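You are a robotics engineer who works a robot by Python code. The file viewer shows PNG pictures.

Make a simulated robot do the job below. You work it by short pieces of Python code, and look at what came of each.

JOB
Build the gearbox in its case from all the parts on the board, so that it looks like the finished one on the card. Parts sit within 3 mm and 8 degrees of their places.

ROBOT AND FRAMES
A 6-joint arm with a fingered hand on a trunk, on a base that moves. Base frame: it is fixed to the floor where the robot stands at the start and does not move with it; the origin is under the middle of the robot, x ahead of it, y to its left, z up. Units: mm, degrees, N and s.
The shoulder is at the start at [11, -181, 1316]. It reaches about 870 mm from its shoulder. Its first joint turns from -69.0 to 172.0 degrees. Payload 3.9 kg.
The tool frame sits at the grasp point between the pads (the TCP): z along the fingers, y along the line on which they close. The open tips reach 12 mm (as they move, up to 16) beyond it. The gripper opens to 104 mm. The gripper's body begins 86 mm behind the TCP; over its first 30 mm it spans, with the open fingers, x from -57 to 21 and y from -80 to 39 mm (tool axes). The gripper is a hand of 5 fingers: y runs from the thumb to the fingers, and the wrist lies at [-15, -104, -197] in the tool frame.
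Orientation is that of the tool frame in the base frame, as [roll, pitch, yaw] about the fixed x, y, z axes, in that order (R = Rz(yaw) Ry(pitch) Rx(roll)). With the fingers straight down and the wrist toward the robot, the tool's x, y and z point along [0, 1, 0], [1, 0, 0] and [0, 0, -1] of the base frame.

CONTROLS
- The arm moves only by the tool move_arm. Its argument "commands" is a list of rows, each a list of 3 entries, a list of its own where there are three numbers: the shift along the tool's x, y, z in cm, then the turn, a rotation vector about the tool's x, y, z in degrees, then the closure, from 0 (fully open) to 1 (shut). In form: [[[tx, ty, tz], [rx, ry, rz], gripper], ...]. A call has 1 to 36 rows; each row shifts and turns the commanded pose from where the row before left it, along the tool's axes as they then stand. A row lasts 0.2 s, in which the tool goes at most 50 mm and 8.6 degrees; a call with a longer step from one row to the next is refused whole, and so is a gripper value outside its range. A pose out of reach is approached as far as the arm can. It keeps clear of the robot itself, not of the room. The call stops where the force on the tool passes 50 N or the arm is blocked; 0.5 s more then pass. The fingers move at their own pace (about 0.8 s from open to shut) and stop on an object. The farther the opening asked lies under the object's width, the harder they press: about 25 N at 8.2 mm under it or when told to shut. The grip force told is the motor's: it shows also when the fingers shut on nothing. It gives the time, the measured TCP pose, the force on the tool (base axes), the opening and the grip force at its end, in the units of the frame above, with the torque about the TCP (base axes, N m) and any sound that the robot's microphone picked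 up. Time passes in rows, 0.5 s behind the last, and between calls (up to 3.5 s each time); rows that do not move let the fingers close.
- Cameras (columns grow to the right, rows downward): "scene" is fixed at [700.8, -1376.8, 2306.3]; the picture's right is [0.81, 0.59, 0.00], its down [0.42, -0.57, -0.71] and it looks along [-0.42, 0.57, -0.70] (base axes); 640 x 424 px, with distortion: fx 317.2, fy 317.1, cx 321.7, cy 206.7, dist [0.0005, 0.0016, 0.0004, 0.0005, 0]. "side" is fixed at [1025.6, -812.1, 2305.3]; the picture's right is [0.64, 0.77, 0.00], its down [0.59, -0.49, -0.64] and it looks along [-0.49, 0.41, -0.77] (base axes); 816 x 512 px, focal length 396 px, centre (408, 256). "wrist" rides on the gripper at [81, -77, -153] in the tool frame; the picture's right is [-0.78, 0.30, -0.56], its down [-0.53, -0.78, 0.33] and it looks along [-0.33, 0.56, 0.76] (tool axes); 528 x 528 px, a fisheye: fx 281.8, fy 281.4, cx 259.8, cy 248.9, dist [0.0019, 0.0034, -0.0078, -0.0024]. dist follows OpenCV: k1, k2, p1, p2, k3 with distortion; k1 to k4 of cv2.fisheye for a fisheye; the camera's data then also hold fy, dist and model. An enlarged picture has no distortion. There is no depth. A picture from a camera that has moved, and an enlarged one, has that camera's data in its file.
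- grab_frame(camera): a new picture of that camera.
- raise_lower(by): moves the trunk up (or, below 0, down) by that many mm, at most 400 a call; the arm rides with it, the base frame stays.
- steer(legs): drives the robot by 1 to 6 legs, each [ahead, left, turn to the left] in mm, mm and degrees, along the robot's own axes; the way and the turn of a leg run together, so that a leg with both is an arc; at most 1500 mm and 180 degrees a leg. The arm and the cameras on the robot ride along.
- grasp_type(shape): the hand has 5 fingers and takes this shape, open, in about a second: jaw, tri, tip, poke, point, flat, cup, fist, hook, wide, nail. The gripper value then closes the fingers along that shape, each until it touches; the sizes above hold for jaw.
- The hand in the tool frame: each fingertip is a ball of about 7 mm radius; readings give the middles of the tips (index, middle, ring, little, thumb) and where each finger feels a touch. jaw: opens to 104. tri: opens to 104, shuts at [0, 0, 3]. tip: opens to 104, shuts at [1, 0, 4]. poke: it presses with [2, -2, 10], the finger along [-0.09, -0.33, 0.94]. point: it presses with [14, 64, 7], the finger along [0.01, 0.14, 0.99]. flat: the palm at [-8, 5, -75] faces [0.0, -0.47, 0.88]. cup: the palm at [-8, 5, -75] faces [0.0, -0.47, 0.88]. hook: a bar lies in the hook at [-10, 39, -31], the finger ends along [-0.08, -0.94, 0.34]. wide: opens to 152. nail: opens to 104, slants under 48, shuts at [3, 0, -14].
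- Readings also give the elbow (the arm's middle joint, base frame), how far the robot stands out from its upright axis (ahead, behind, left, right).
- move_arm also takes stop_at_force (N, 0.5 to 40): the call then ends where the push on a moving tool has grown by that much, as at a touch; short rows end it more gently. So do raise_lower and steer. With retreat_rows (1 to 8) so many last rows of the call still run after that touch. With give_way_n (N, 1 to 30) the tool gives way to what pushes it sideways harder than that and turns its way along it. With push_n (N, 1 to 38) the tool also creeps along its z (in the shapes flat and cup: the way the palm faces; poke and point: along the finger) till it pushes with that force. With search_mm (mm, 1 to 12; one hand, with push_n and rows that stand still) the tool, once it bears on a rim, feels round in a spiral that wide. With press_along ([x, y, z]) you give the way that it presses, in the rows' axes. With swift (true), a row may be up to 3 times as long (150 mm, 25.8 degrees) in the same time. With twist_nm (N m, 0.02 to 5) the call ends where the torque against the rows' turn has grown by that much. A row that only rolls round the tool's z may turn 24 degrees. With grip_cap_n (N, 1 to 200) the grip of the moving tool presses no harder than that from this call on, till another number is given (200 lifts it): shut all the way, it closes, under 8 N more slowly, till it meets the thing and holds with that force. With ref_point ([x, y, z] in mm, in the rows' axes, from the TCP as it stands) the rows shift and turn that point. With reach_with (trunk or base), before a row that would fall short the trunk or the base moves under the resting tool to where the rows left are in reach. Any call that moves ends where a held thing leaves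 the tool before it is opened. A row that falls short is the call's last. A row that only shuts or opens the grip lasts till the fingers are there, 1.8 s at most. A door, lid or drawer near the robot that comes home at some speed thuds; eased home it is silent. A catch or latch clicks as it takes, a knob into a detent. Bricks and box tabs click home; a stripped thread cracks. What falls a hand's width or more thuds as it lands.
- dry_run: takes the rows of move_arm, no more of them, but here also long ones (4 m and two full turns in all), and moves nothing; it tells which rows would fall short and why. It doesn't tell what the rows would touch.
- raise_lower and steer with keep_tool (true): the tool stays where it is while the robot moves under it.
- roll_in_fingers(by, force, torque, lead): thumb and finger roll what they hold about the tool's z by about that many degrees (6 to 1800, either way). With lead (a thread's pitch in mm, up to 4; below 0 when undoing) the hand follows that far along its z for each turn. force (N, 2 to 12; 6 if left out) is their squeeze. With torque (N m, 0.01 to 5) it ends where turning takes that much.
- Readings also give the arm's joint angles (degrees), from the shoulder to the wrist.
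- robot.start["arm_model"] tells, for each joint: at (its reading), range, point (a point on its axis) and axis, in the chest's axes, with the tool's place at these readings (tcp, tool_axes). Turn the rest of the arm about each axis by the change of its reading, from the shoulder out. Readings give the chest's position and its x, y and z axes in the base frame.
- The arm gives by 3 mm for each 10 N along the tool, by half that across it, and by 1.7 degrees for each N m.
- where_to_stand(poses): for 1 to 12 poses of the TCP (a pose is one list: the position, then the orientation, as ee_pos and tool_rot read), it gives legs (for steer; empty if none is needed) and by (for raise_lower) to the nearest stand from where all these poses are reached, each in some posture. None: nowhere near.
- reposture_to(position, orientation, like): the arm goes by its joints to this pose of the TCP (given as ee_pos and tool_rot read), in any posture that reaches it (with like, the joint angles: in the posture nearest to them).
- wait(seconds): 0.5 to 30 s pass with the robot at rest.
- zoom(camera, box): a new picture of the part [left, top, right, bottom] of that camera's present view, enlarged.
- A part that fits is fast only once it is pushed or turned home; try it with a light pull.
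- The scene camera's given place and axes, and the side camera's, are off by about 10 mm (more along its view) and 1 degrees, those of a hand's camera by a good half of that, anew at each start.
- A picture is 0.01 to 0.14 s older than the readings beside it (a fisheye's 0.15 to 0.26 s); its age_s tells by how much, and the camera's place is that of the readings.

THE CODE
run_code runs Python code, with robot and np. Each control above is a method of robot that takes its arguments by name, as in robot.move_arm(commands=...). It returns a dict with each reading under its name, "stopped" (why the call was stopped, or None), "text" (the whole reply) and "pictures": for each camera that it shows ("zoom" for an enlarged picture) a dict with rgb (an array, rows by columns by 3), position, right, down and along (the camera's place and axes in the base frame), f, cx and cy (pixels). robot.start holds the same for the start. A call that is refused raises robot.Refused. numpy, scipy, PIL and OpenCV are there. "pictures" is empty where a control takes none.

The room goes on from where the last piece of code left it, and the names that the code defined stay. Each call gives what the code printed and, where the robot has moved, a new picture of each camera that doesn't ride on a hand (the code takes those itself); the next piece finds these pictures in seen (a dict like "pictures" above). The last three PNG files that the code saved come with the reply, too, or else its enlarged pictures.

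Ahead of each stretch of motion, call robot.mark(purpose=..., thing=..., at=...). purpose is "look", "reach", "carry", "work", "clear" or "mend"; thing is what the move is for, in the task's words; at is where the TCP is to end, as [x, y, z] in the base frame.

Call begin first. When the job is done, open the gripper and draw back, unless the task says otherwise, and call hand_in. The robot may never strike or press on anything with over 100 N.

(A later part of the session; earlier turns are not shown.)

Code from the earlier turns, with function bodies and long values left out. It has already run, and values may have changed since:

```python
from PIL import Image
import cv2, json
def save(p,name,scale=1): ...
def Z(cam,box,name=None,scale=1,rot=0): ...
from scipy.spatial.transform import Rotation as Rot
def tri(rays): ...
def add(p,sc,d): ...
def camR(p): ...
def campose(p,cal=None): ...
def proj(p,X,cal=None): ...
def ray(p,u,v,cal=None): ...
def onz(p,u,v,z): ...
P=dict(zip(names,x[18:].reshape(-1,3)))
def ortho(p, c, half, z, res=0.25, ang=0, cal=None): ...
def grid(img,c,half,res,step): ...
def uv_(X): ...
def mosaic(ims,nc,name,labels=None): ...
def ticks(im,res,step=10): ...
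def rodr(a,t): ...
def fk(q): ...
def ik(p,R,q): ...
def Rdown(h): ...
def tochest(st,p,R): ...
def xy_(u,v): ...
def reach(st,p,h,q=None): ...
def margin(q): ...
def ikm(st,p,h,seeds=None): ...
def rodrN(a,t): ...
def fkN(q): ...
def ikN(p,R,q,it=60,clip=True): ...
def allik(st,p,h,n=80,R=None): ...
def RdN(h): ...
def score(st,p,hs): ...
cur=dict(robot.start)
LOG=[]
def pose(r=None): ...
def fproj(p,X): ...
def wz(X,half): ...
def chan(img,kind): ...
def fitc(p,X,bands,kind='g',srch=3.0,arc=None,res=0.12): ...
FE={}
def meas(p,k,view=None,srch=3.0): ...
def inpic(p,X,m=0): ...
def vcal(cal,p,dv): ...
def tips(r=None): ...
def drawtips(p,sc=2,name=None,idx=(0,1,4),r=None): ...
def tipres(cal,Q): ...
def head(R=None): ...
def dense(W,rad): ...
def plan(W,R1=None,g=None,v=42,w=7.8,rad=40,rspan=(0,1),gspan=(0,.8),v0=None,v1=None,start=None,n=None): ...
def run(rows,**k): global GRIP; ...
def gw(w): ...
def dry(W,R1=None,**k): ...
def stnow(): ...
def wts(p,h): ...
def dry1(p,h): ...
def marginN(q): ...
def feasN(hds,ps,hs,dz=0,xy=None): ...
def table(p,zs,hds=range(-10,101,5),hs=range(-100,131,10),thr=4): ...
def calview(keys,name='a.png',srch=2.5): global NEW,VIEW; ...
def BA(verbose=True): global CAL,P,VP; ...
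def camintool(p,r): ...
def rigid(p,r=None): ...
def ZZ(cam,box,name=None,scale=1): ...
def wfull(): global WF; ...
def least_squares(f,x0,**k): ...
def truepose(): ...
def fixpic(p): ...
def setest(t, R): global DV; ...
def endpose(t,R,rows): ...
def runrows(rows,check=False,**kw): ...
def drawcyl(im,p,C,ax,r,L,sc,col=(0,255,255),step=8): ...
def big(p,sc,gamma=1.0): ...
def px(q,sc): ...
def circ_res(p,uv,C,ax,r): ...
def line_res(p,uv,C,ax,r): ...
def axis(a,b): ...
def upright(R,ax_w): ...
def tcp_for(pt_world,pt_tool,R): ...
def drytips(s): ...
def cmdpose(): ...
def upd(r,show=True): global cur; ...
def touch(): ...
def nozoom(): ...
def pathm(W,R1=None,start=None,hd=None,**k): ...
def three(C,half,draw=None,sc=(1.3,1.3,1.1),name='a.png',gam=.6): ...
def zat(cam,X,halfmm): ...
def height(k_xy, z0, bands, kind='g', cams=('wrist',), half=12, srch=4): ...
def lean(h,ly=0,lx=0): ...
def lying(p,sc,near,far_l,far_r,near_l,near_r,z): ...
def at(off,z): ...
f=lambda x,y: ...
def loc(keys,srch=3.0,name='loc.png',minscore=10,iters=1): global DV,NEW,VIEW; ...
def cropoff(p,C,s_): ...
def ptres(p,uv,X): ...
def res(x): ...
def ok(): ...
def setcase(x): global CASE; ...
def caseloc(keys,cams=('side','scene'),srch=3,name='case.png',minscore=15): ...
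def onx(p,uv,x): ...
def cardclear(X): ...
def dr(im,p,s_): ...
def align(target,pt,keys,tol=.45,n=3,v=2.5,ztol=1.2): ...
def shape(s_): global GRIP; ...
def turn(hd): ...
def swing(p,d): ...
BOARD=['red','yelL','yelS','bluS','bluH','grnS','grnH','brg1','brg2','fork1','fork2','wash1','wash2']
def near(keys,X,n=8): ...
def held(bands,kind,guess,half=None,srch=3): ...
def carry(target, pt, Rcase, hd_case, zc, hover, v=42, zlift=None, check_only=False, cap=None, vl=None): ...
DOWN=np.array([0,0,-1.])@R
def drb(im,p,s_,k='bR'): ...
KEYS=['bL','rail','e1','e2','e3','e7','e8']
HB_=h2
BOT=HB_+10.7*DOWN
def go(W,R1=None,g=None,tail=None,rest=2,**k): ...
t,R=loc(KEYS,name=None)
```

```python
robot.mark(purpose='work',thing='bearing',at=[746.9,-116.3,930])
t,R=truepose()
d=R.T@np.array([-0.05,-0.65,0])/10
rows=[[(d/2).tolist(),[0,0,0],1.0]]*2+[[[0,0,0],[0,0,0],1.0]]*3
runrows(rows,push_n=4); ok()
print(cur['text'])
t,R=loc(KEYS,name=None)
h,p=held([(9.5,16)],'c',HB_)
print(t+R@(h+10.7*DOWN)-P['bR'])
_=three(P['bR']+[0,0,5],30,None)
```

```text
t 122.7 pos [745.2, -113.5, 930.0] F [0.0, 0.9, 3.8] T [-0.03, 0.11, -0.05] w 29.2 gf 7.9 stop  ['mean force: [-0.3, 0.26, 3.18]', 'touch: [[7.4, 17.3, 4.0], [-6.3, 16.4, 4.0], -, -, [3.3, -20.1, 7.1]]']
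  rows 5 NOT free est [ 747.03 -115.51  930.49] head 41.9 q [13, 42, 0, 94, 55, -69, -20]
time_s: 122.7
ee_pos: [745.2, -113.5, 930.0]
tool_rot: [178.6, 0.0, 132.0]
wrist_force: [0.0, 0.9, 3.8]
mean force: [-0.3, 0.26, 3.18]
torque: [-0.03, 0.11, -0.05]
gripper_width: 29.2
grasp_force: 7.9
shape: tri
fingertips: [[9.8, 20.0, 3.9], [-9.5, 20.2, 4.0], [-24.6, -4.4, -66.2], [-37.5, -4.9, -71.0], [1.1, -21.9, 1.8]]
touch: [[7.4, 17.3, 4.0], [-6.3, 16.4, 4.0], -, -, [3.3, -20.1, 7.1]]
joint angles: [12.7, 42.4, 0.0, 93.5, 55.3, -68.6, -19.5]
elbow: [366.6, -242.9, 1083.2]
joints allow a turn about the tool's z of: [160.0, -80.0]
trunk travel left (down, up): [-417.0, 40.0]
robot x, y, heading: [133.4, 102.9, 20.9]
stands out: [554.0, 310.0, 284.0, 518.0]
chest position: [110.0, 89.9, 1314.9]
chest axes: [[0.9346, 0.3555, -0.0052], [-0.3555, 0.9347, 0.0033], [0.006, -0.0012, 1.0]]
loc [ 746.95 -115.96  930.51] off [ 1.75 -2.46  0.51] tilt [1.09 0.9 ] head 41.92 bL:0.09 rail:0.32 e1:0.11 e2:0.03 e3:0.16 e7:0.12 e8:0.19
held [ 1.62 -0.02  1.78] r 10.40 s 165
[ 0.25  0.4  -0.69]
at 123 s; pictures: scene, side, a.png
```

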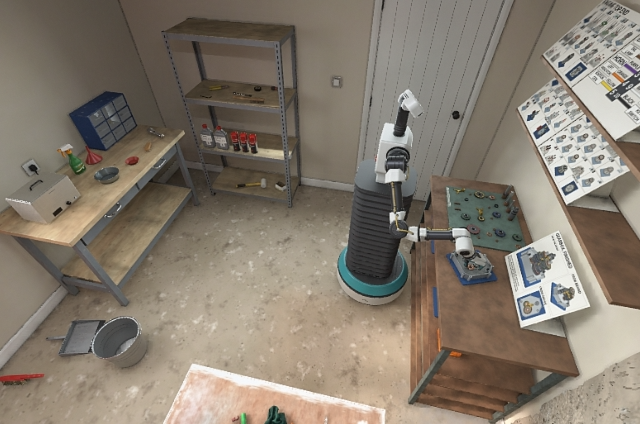

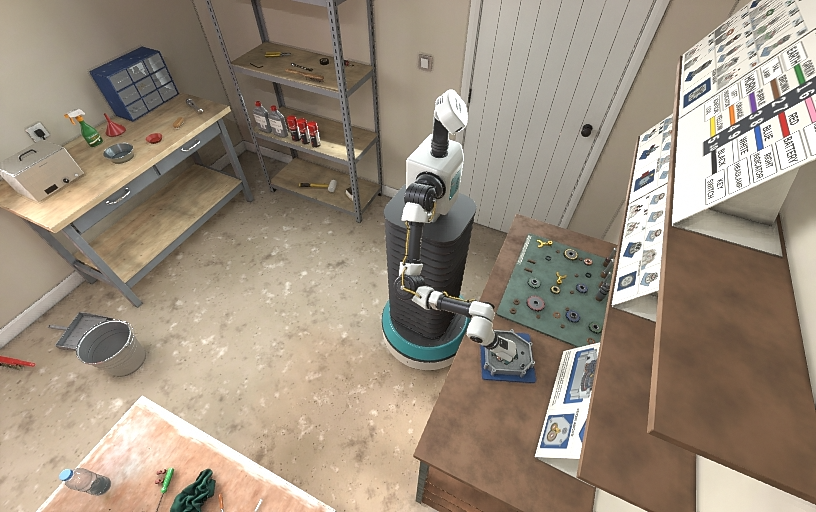

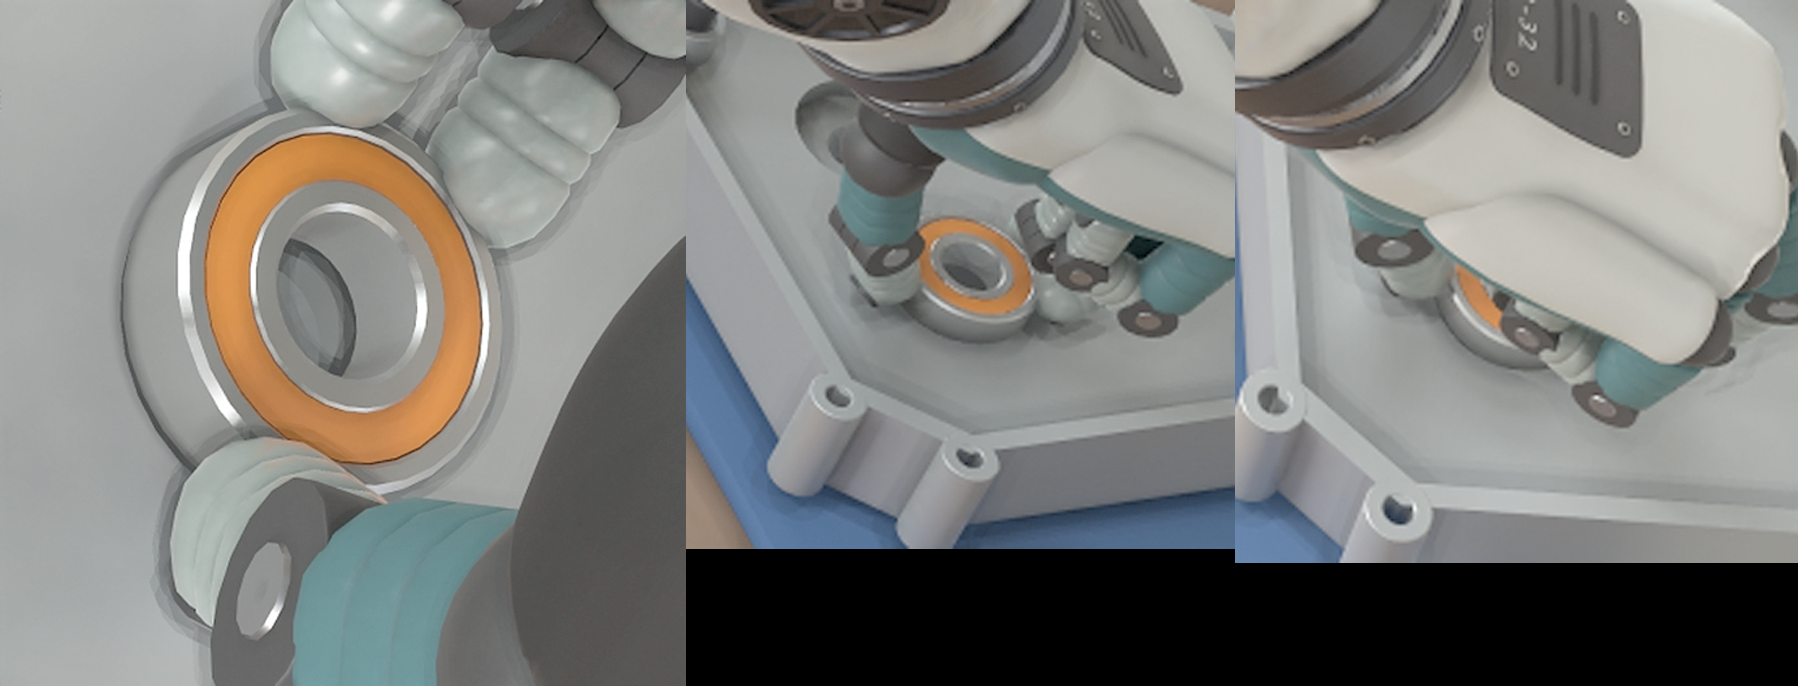

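```python
robot.mark(purpose='clear',thing='bearing',at=[747,-116,931])
t,R=truepose()
up=(R.T@np.array([0,0,.04])).tolist()
runrows([[up,[0,0,0],gw(34)],[up,[0,0,0],gw(38)],[[0,0,0],[0,0,0],gw(42)],[[0,0,0],[0,0,0],gw(42)]])
print(cur['text'])
t,R=loc(KEYS,name=None)
height(P['bR'],927,[(9.5,16)],'c',cams=('wrist','scene'),srch=6)
_=three(P['bR']+[0,0,5],30,None)
```

```text
t 124.9 pos [745.2, -113.7, 930.5] F [-0.9, 0.7, 3.4] T [-0.05, 0.13, -0.01] w 44.6 gf 0.1 stop  ['mean force: [0.66, 0.51, 4.28]', 'touch: [-, -, -, -, [4.4, -36.8, 12.0]]']
  rows 4 NOT free est [ 746.95 -116.16  931.02] head 41.9 q [13, 42, 0, 94, 55, -69, -20]
time_s: 124.9
ee_pos: [745.2, -113.7, 930.5]
tool_rot: [178.7, 0.0, 132.0]
wrist_force: [-0.9, 0.7, 3.4]
mean force: [0.66, 0.51, 4.28]
torque: [-0.05, 0.13, -0.01]
gripper_width: 44.6
grasp_force: 0.1
shape: tri
fingertips: [[9.3, 27.8, 4.2], [-9.2, 28.1, 4.4], [-25.6, -6.6, -55.7], [-37.3, -6.8, -63.1], [-0.3, -32.0, 2.8]]
touch: [-, -, -, -, [4.4, -36.8, 12.0]]
joint angles: [12.7, 42.4, 0.0, 93.5, 55.3, -68.7, -19.5]
elbow: [366.6, -242.9, 1083.2]
joints allow a turn about the tool's z of: [160.0, -80.0]
trunk travel left (down, up): [-417.0, 40.0]
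robot x, y, heading: [133.4, 102.9, 20.9]
stands out: [560.0, 310.0, 284.0, 518.0]
chest position: [110.0, 90.1, 1314.9]
chest axes: [[0.9347, 0.3555, -0.0052], [-0.3555, 0.9347, 0.0031], [0.006, -0.0011, 1.0]]
loc [ 747.08 -115.96  931.04] off [ 1.88 -2.26  0.54] tilt [1.03 0.86] head 41.91 bL:0.06 rail:0.32 e1:0.12 e2:0.03 e3:0.15 e7:0.12 e8:0.25
wrist z 923.18 off-axis 0.26 r 10.3 s 168
scene z 923.12 off-axis 0.67 r 14.8 s 140
at 127 s; pictures: scene, side, a.png
```

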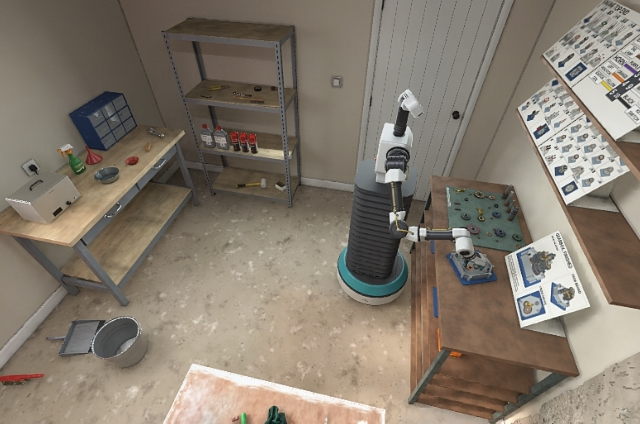

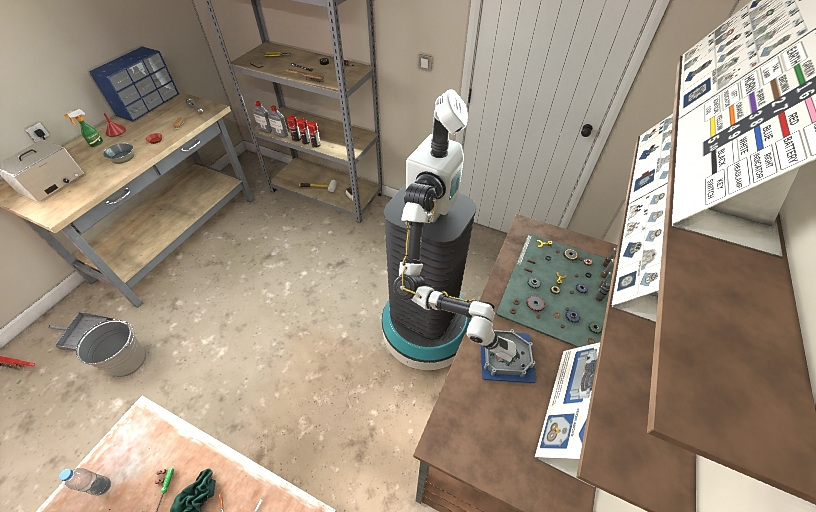

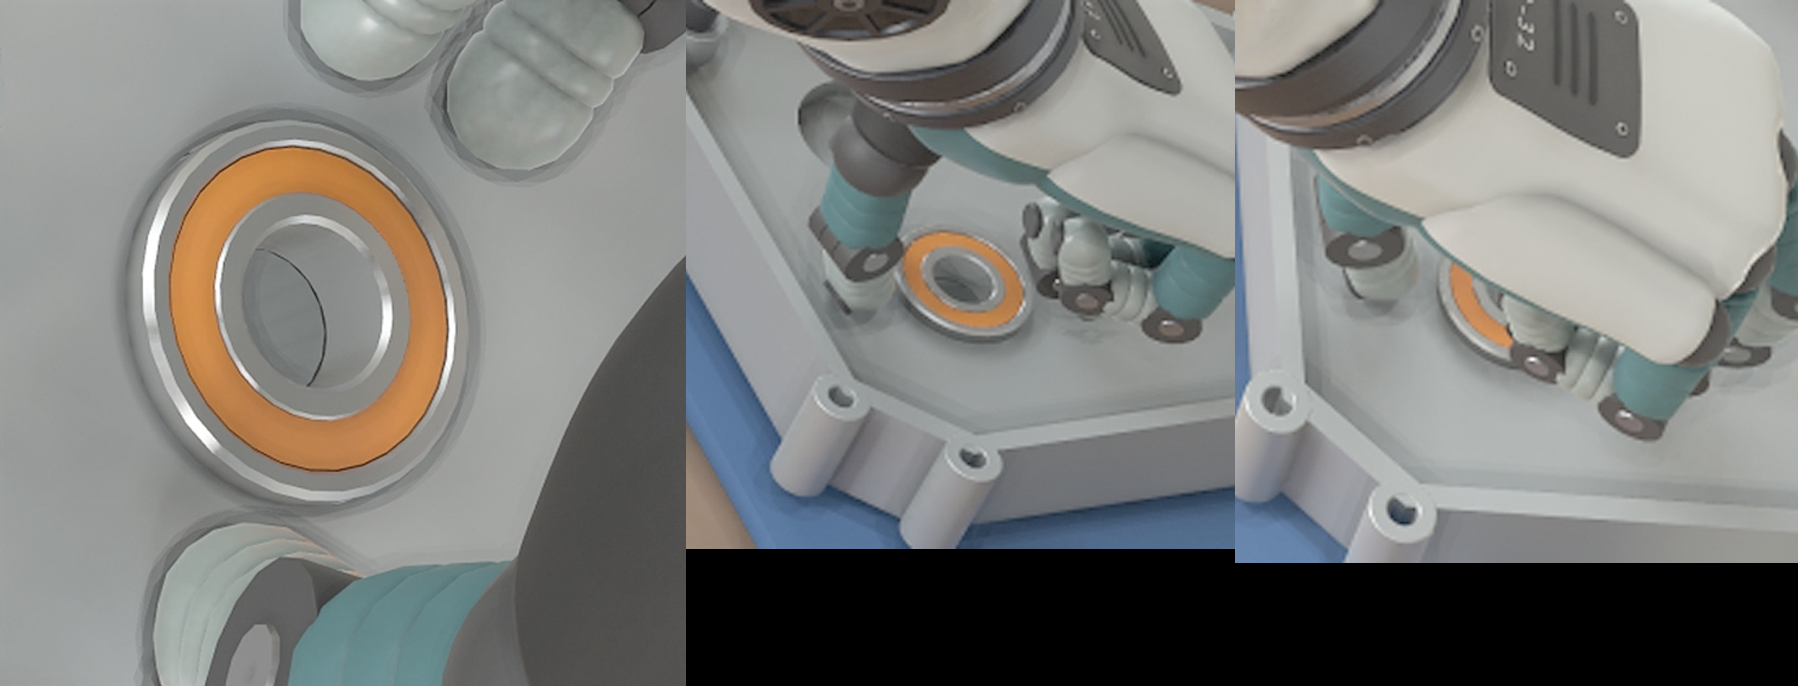

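```python
BOARD.remove('brg1')
P['sR']=np.array([*P['bR'][:2],923.2]); FE['sR']=([(9.5,16)],'c')
def carry(target,pt,Rcase,hd_case,zc,hover,v=42,zlift=None,check_only=False,g=None,vl=None,gspan=(.3,.9),rs0=.15,vd=25,rad=25):
    t,R=truepose(); d=cur['robot x, y, heading'][2]-hd_case; Rz=Rot.from_euler('z',d,degrees=True).as_matrix()
    th=tcp_for(np.array(target)+[0,0,hover],pt,Rcase); up=swing([th[0],th[1],zc],d); tc=cmdpose()[0]; W=[[tc[0],tc[1],zlift or min(zc,t[2]+45)],up]
    print('  up',up,'head %.0f'%head(Rz@Rcase),'margins',pathm(W,Rz@Rcase,rspan=(rs0,1)),pathm([th],Rcase,start=(np.array([th[0],th[1],zc]),Rcase),hd=hd_case))
    if check_only: return
    go(W,Rz@Rcase,g,rspan=(rs0,1),gspan=gspan,v=v,v0=vl or 6,rad=rad,far=True,rest=0); ok()
    if abs(d)>1: turn(hd_case)
    go([th],Rcase,v=min(v,vd),far=True); ok()
print(table(P['brg2'],[903,1035],hds=range(50,90,5)))
carry([*P['brg2'][:2],903.5],[1.3,-.3,0],lean(25,0,-1.5),62,1035,30,check_only=True)
Image.fromarray(big(zat('side',P['brg2']+[30,0,40],110),1.5,.8)).save('a.png')
```

```text
50:[30,80] 55:[10,90] 60:[0,100] 65:[-10,110] 70:[-20,120] 75:[-30,120] 80:[-30,130] 85:[-20,130]
  up [ 844.29   85.3  1035.  ] head -16 margins [27, 29, 36, 33, 28, 20, 17, 19, 22, 20] [20, 20, 18, 17, 16]
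at 131 s; pictures: scene, side, a.png
```

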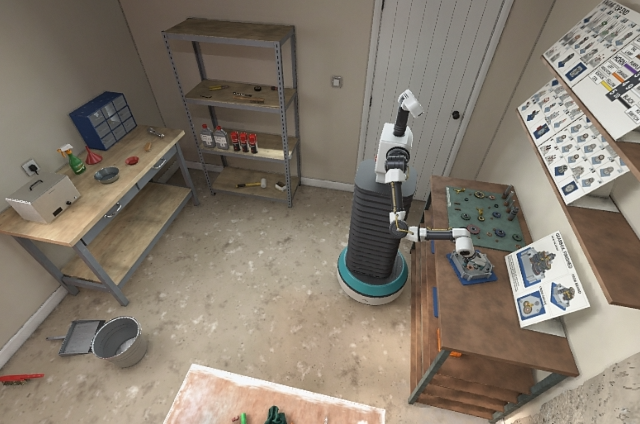

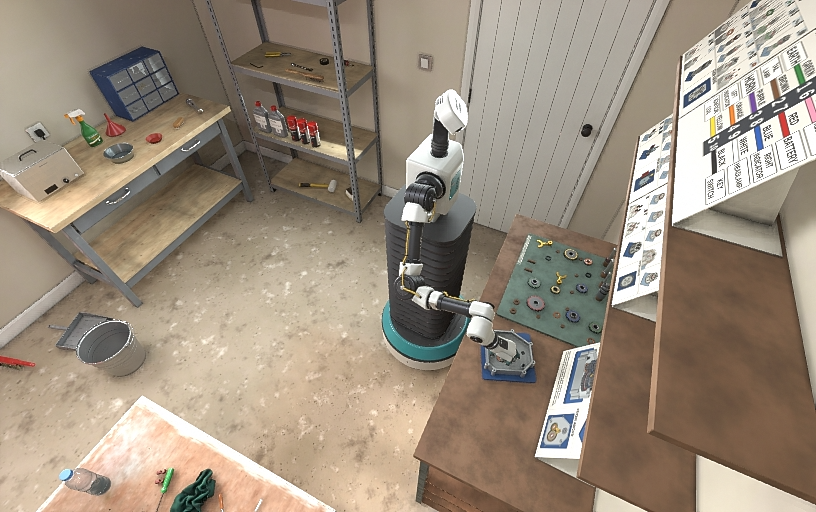

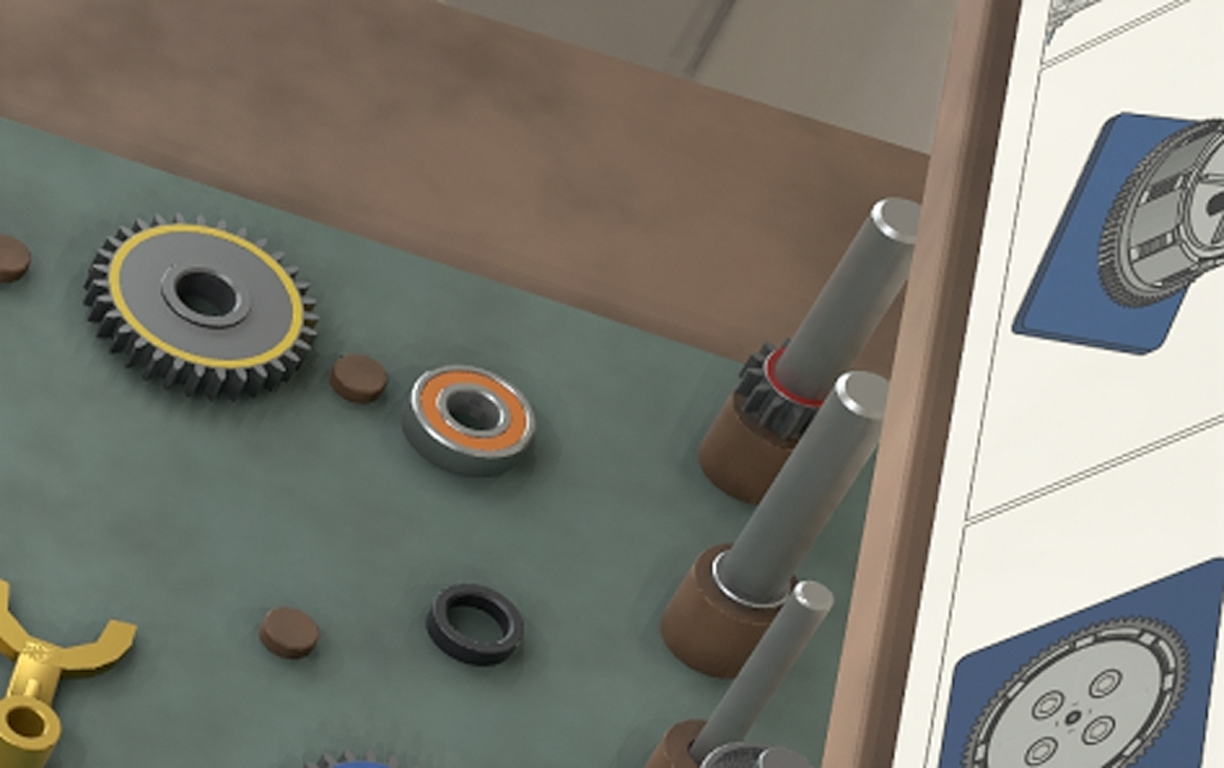

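```python
t,R=truepose()
C=t+R@np.array([-10,15,-45])
ims=[]
for c in ('scene','side'):
    p=zat(c,C,75); s_=1.6; im=big(p,s_,.7)
    # draw tool-frame grid lines
    for z in (-20,-40,-60,-80):
        for y in (40,50,60):
            for x in range(-60,21,4):
                u,v=(proj(p,t+R@np.array([x,y,z]))+.5)*s_-.5
                if y==60 and z in(-40,): cv2.circle(im,(int(u),int(v)),2,(255,0,0),-1)
                if y==50 and z in(-40,): cv2.circle(im,(int(u),int(v)),2,(255,255,0),-1)
    ims.append(im); globals()['p_'+c]=p
h=max(i.shape[0] for i in ims)
Image.fromarray(np.concatenate([np.pad(i,((0,h-i.shape[0]),(0,0),(0,0))) for i in ims],1)).save('a.png'); print([i.shape for i in ims])
for L in LOG:
    if L.get('shape') in('tri','tip') and 'stands out' in L:
        bx,by,bh=L['robot x, y, heading']; Rr=Rot.from_euler('xyz',L['tool_rot'],degrees=True).as_matrix(); a=np.array([np.cos(np.radians(bh)),np.sin(np.radians(bh)),0])
        e=L['stands out'][0]-(np.array(L['ee_pos'])-[bx,by,0])@a
        print(L['time_s'],L['shape'],L['gripper_width'],(Rr.T@a).round(2),'%.0f'%e)
```

```text
[(675, 1024, 3), (819, 1306, 3)]
3.2 tri 101.9 [-0.  1.  0.] 75
5.0 tri 59.3 [-0.  1.  0.] 67
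6.3 tri 59.5 [0. 1. 0.] 71
11.4 tri 59.5 [-0.57  0.82  0.  ] 68
12.6 tri 26.8 [-0.57  0.82 -0.  ] 59
14.9 tri 3.8 [-0.57  0.82  0.  ] 56
17.5 tri 0.2 [-0.58  0.82 -0.  ] 57
19.2 tri 0.2 [-0.58  0.82 -0.04] 60
20.7 tri 0.2 [-0.57  0.82 -0.04] 60
23.4 tri 0.2 [ 0.54  0.82 -0.19] 60
24.3 tip 94.3 [ 0.54  0.82 -0.19] 59
28.5 tip 22.6 [-0.81  0.58 -0.  ] 65
30.5 tip 0.0 [-0.82  0.57  0.  ] 66
31.6 tip 3.5 [-0.82  0.57  0.  ] 66
36.0 tip 3.5 [0.67 0.74 0.  ] 44
36.9 tip 3.5 [0.67 0.74 0.  ] 44
38.9 tip 5.7 [0.67 0.74 0.  ] 44
40.8 tip 25.6 [0.67 0.74 0.  ] 44
43.8 tip 25.9 [0.99 0.17 0.  ] 31
45.6 tip 25.8 [0.99 0.17 0.  ] 31
46.9 tip 17.7 [0.99 0.17 0.  ] 31
48.1 tip 0.7 [0.99 0.17 0.  ] 32
50.4 tip 0.0 [ 0.95  0.3  -0.  ] 36
53.0 tip 0.0 [0.95 0.3  0.  ] 38
57.1 tip 17.3 [-0.27  0.94  0.21] 42
59.1 tip 18.3 [-0.27  0.94  0.21] 39
60.0 tip 2.2 [-0.27  0.94  0.21] 40
61.3 tip 3.3 [-0.27  0.94  0.21] 33
62.2 tip 0.0 [-0.27  0.94  0.21] 36
81.7 tip 94.7 [-0.5   0.87 -0.  ] 60
83.4 tip 23.2 [-0.45  0.84 -0.31] 76
84.5 tip 20.6 [-0.45  0.84 -0.3 ] 78
86.1 tip 9.5 [-0.45  0.84 -0.3 ] 78
87.1 tip 9.1 [-0.45  0.84 -0.31] 78
91.8 tip 8.9 [0.05 1.   0.03] 41
92.5 tip 8.9 [0.05 1.   0.03] 42
93.2 tip 8.9 [0.04 1.   0.04] 40
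93.9 tip 8.9 [0.04 1.   0.04] 41
95.5 tip 9.0 [0.04 1.   0.04] 41
96.8 tip 20.9 [0.04 1.   0.04] 45
99.2 tip 45.5 [-0.34  0.94  0.  ] 50
100.1 tri 101.7 [-0.34  0.94  0.  ] 78
102.3 tri 103.2 [-0.34  0.94  0.  ] 80
104.7 tri 46.0 [-0.34  0.94  0.02] 69
107.2 tri 28.0 [-0.34  0.94  0.02] 63
108.1 tri 27.6 [-0.34  0.94  0.02] 61
110.7 tri 27.6 [-0.34  0.94  0.02] 63
113.2 tri 28.0 [-0.35  0.94  0.02] 58
114.6 tri 28.0 [-0.36  0.93  0.02] 58
115.7 tri 28.0 [-0.36  0.93  0.02] 57
116.1 tri 28.0 [-0.36  0.93  0.02] 58
116.6 tri 28.1 [-0.36  0.93  0.02] 59
118.0 tri 28.1 [-0.36  0.93  0.02] 58
119.4 tri 28.1 [-0.36  0.93  0.02] 59
120.5 tri 28.0 [-0.36  0.93  0.02] 60
122.7 tri 29.2 [-0.36  0.93  0.02] 60
124.9 tri 44.6 [-0.36  0.93  0.02] 66
at 134 s; pictures: none, as the robot has not moved
```

```python
for hd in (70,73,76):
    carry([*P['brg2'][:2],903.5],[1.3,-.3,0],lean(-20,0,-1.5),hd,1030,25,check_only=True)
print(table(P['bL'],[931,1030],hds=range(-5,35,5)))
print(table(P['bR'],[931,1030],hds=range(-5,35,5)))
```

```text
up [ 834.07  -12.9  1030.  ] head -69 margins [27, 28, 30, 34, 37, 33, 31, 26, 21, 19, 18, 20, 21, 19, 18, 17] [18, 22, 23, 20, 17]
  up [ 827.05  -49.41 1030.  ] head -72 margins [27, 28, 30, 33, 37, 34, 31, 28, 25, 22, 21, 21, 19, 18, 16, 14] [16, 19, 23, 25, 24]
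  up [ 818.13  -85.51 1030.  ] head -75 margins [27, 28, 29, 32, 35, 36, 33, 30, 27, 25, 23, 21, 19, 17, 15, 14, 12] [14, 17, 20, 23, 24]
 -5:[50,80] 0:[-90,80]* 5:[40,80] 10:[20,80] 15:[0,90] 20:[-30,100] 25:[-40,100]* 30:[-30,110]*
 -5:[-80,70]* 0:[-90,80]* 5:[-90,90]* 10:[-80,80]* 15:[-70,90]* 20:[-60,90] 25:[-50,100] 30:[-40,110]*
at 135 s; pictures: scene, side
```

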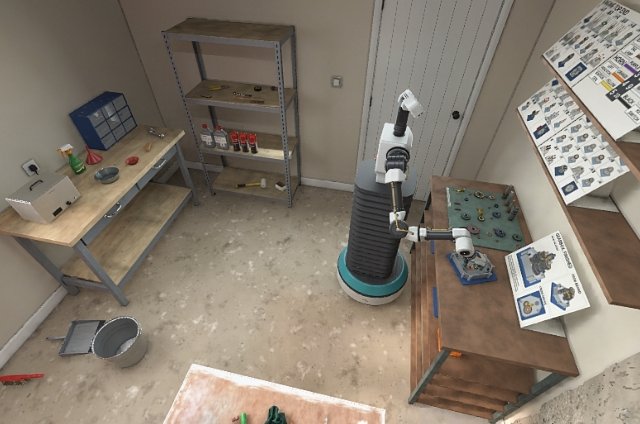

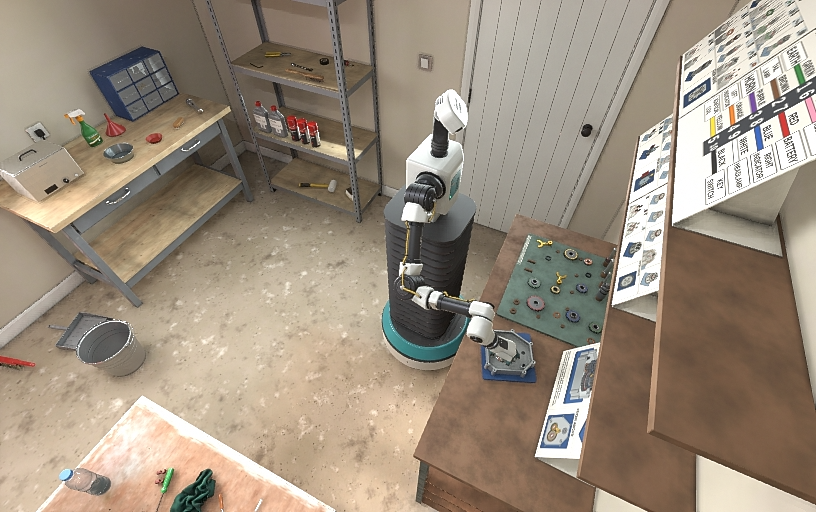

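```python
robot.mark(purpose='reach',thing='bearing',at=[679.5,557,903.5])
RG=lean(-20,0,-1.5)
carry([*P['brg2'][:2],903.5],[1.3,-.3,0],RG,70,1032,25,g=gw(46))
t,R=loc(near(BOARD,P['brg2'],6),srch=4,iters=2)
_=three(P['brg2']+[0,0,10],60,None)
```

```text
up [ 834.07  -12.9  1032.  ] head -69 margins [27, 28, 30, 34, 37, 33, 31, 26, 22, 19, 18, 20, 21, 19, 18, 16] [18, 21, 23, 20, 17]
t 138.7 pos [835.0, -13.0, 1032.4] F [-0.1, -0.4, 0.1] T [0.01, 0.01, 0.02] w 43.9 gf 0.0 stop  []
  rows 16 free est [ 834.07  -12.9  1032.  ] q [56, 2, 0, 46, -38, -99, 82]
t 141.2 pos [680.0, 559.0, 1032.8] F [0.6, 1.0, 0.0] T [0.0, 0.0, -0.01] w 43.9 gf 0.0 stop  []
  base [136.0, 101.4, 69.7]
t 142.6 pos [680.2, 556.5, 927.7] F [0.4, -0.2, 0.2] T [-0.03, 0.0, -0.04] w 43.9 gf 0.1 stop  ['mean force: [-0.04, 0.13, -0.16]']
  rows 7 free est [679.69 556.69 928.51] q [53, 2, 0, 34, -38, -86, 91]
loc [680.75 555.16 928.56] off [ 0.55 -1.34  0.86] tilt [ 1.36 -0.56] head -19.92 brg2:0.09 yelL:0.13 fork1:0.03
at 143 s; pictures: scene, side, loc.png, a.png
```

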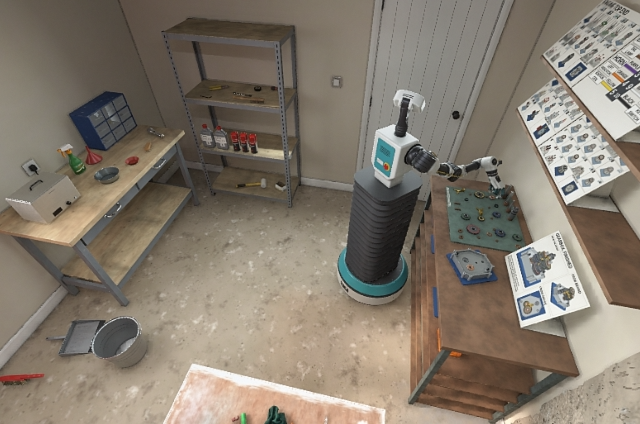

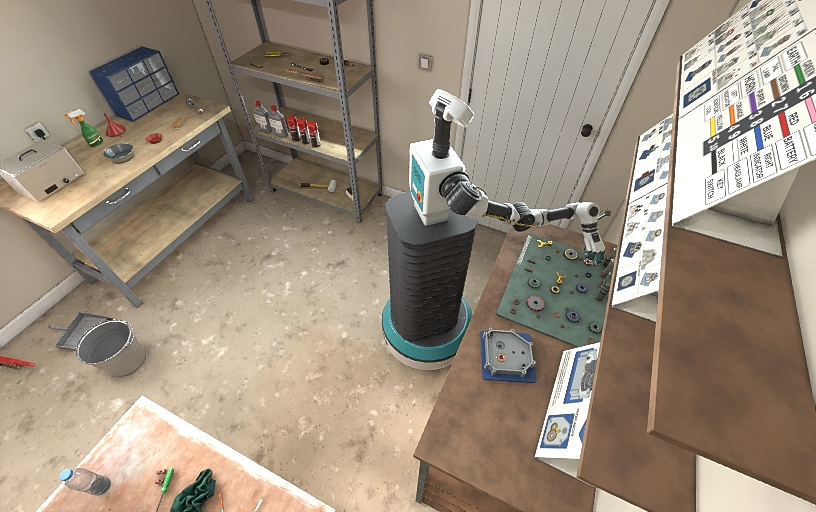

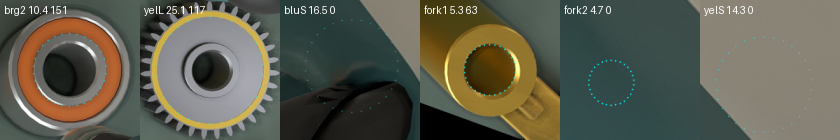

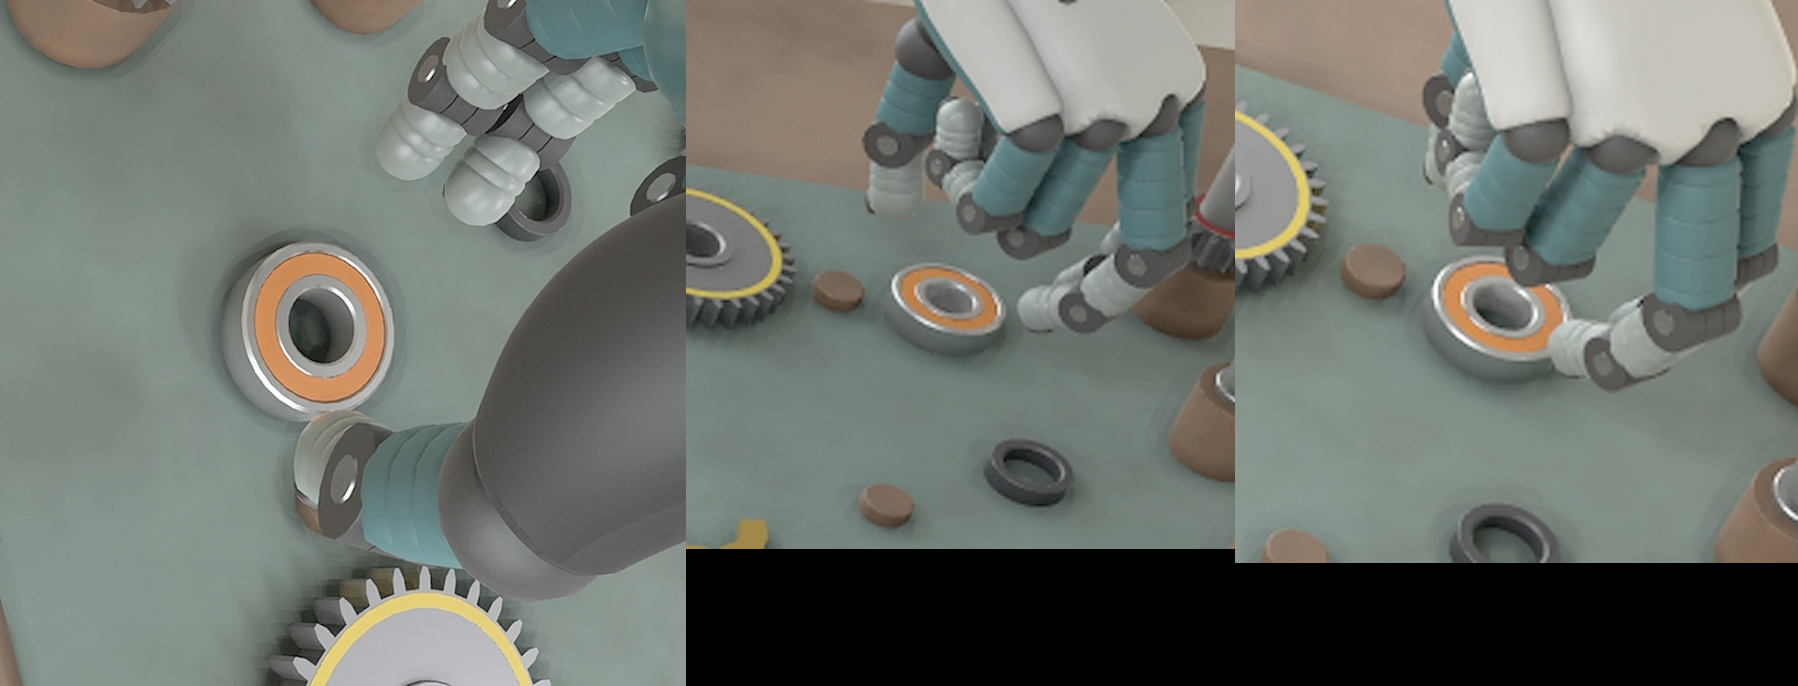

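```python
tg=tcp_for([*P['brg2'][:2],903.5],[1.5,-.2,0],RG); tg[2]=903.5
t,R=truepose()
go([[tg[0],tg[1],t[2]-10],tg],RG,v=12,v1=4,rad=5); ok()
t,R=loc(['brg2','yelL','fork1'],srch=3,name=None)
print('brg in tool',(P['brg2']-t)@R)
if 902.6<t[2]<904.3 and np.linalg.norm(((P['brg2']-t)@R)[:2]-[1.5,-.2])<1.6:
    runrows([[[0,0,0],[0,0,0],1.0]],grip_cap_n=8); ok()
    t,R=loc(['yelL','fork1'],srch=3,name=None)
    h0=(P['brg2']-t)@R
    h2,p=held([(9.5,16)],'c',h0); DOWN=R.T@np.array([0,0,-1.]); print(h0,h2,DOWN,cur['fingertips'])
_=three(P['brg2']+[0,0,0],40,None)
```

```text
t 143.7 pos [679.1, 560.0, 902.8] F [0.4, 0.7, 0.1] T [0.03, 0.0, 0.03] w 43.9 gf 0.1 stop  ['mean force: [0.16, -0.41, 0.1]']
  rows 5 free est [679.53 556.53 903.5 ] q [54, 1, 0, 26, -38, -81, 95]
loc [679.79 556.99 903.71] off [ 0.69 -3.01  0.91] tilt [ 1.4  -0.57] head -19.98 brg2:0.09 yelL:0.11 fork1:0.02
brg in tool [ 0.98 -0.36  2.48]
t 144.8 pos [679.0, 560.2, 902.7] F [-0.7, -0.6, 0.3] T [0.0, -0.01, -0.03] w 27.0 gf 7.8 stop  ['mean force: [0.0, 0.11, 0.81]', 'touch: [[6.8, 15.8, 4.1], [-6.9, 16.1, 4.1], -, -, [0.3, -17.7, 3.4]]']
  rows 1 free est [679.79 556.99 903.71] head -20.0 q [54, 1, 0, 26, -38, -81, 95]
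loc [679.47 557.37 903.18] off [ 0.47 -2.83  0.48] tilt [ 1.27 -0.48] head -19.99 yelL:0.03 fork1:0.01
held [ 0.83 -0.85  1.94] r 10.40 s 153
[0.73 0.1  1.97] [ 0.83 -0.85  1.94] [ 0.   -0.02  1.  ] [[8.7, 20.6, 4.3], [-8.9, 21.5, 4.8], [-25.3, -7.0, -55.7], [-34.9, -7.6, -63.5], [0.1, -22.5, 2.8]]
at 145 s; pictures: scene, side, a.png
```

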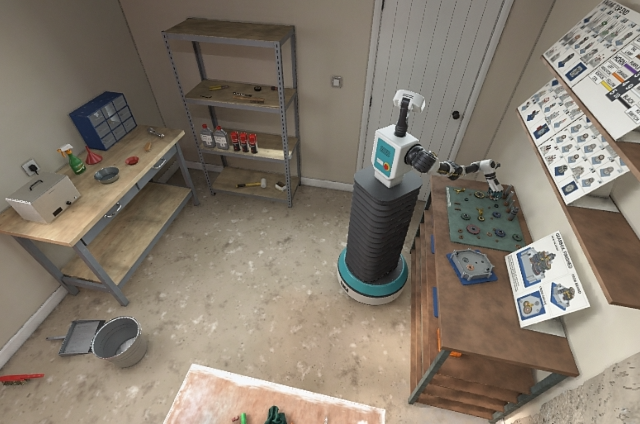

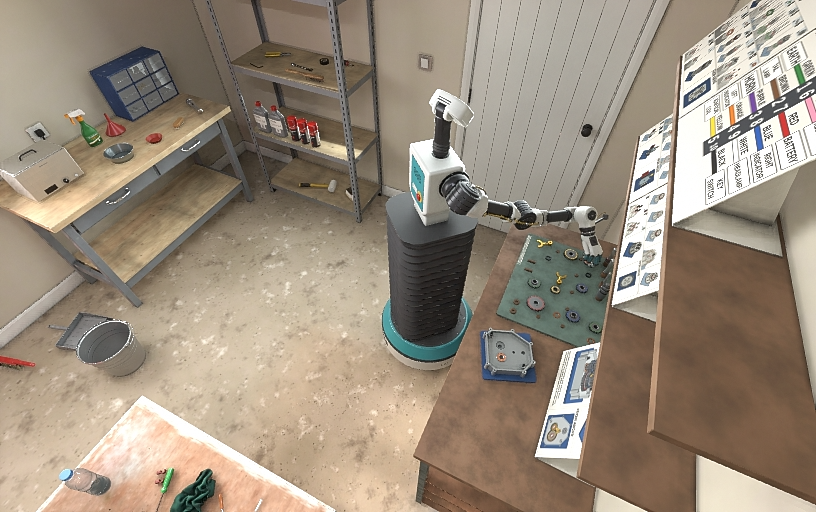

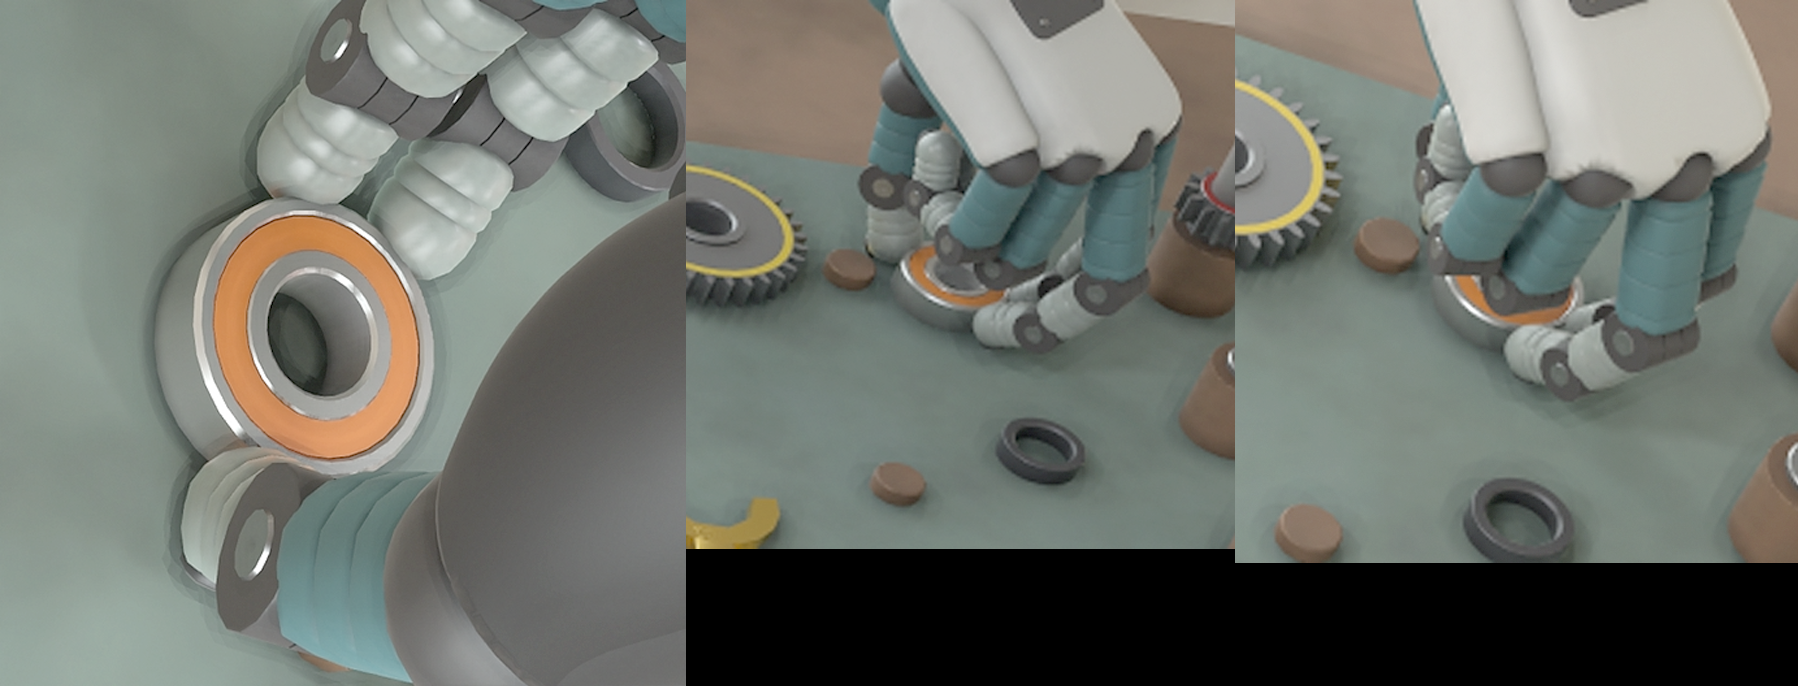

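```python
HB_=h2.copy(); BOT=HB_+10.7*DOWN
BOARD.remove('brg2')
wfull()
pw1=fixpic(wz(P['shI']-[0,0,70],50)); pw2=fixpic(wz(P['shO']-[0,0,70],50))
ps1=zat('scene',P['shI']-[0,0,55],65); ps2=zat('side',P['shI']-[0,0,55],65)
ims=[big(p,1.25,.7) for p in (pw1,pw2)]+[cv2.resize(np.ascontiguousarray(WF['rgb']),(660,660))]
h=max(i.shape[0] for i in ims)
Image.fromarray(np.concatenate([np.pad(i,((0,h-i.shape[0]),(0,0),(0,0))) for i in ims],1)).save('b.png')
```

```text
at 145 s; pictures: b.png
```

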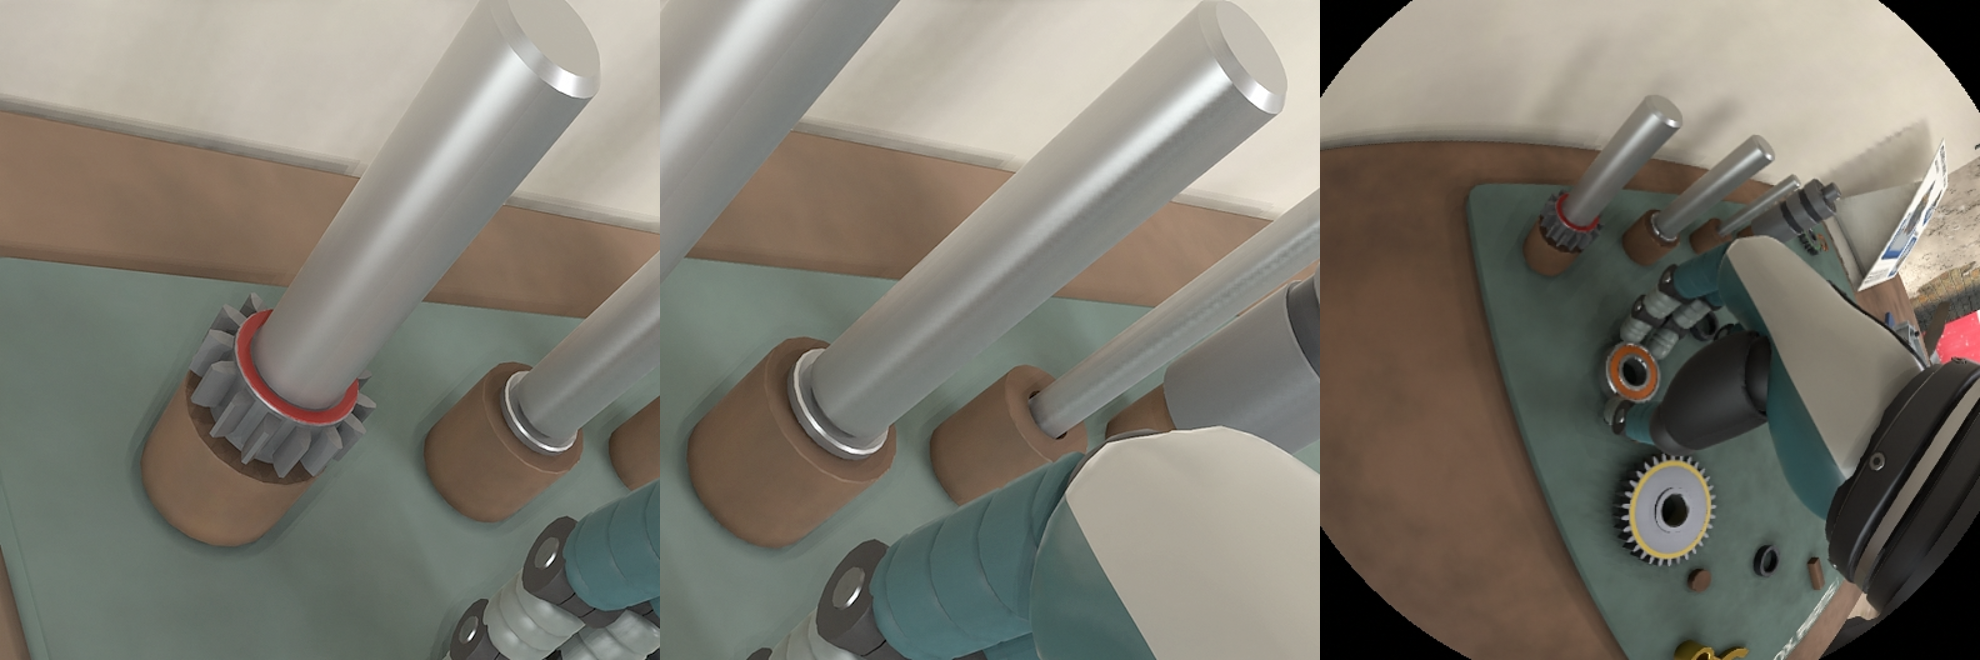

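```python
def tric(ps,X,bands,kind='g',srch=4,it=3,name=None):
    X=np.array(X,float)
    for i in range(it):
        O=[];D=[];V=[];rs=[]
        for p in ps:
            Y,rb,s_,vis=fitc(p,X,bands,kind,srch=srch if i==0 else 2); o,d=ray(p,*proj(p,Y)); O.append(o);D.append(d/np.linalg.norm(d));V.append(vis);rs.append((round(rb,1),round(s_)))
        A=sum(np.eye(3)-np.outer(d,d) for d in D); b=sum((np.eye(3)-np.outer(d,d))@o for o,d in zip(O,D)); X=np.linalg.solve(A,b)
    print(name,X,'res',[round(float(np.linalg.norm(np.cross(X-o,d))),2) for o,d in zip(O,D)],rs)
    return X,V
V=[]
for k,bands in (('shI',[(6.3,8.0)]),('shO',[(6.3,8.0)]),('railT',[(3.3,4.6)])):
    ps=[fixpic(wz(P[k],22)),zat('scene',P[k],25),zat('side',P[k],25)]
    X,v=tric(ps,P[k],bands,name=k); V+=v; globals()['X_'+k]=X
mosaic(V,9,'b.png')
```

```text
shI [ 741.58  606.37 1006.53] res [0.07, 0.15, 0.14] [(np.float64(6.6), 1), (np.float64(6.9), 10), (np.float64(7.5), 10)]
shO [ 769.33  543.08 1005.11] res [0.37, 0.86, 1.14] [(np.float64(6.9), 1), (np.float64(7.2), 10), (np.float64(7.8), 11)]
railT [796.09 490.35 986.58] res [1.39, 0.58, 0.86] [(np.float64(3.7), 8), (np.float64(4.0), 13), (np.float64(3.7), 12)]
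at 145 s; pictures: b.png
```

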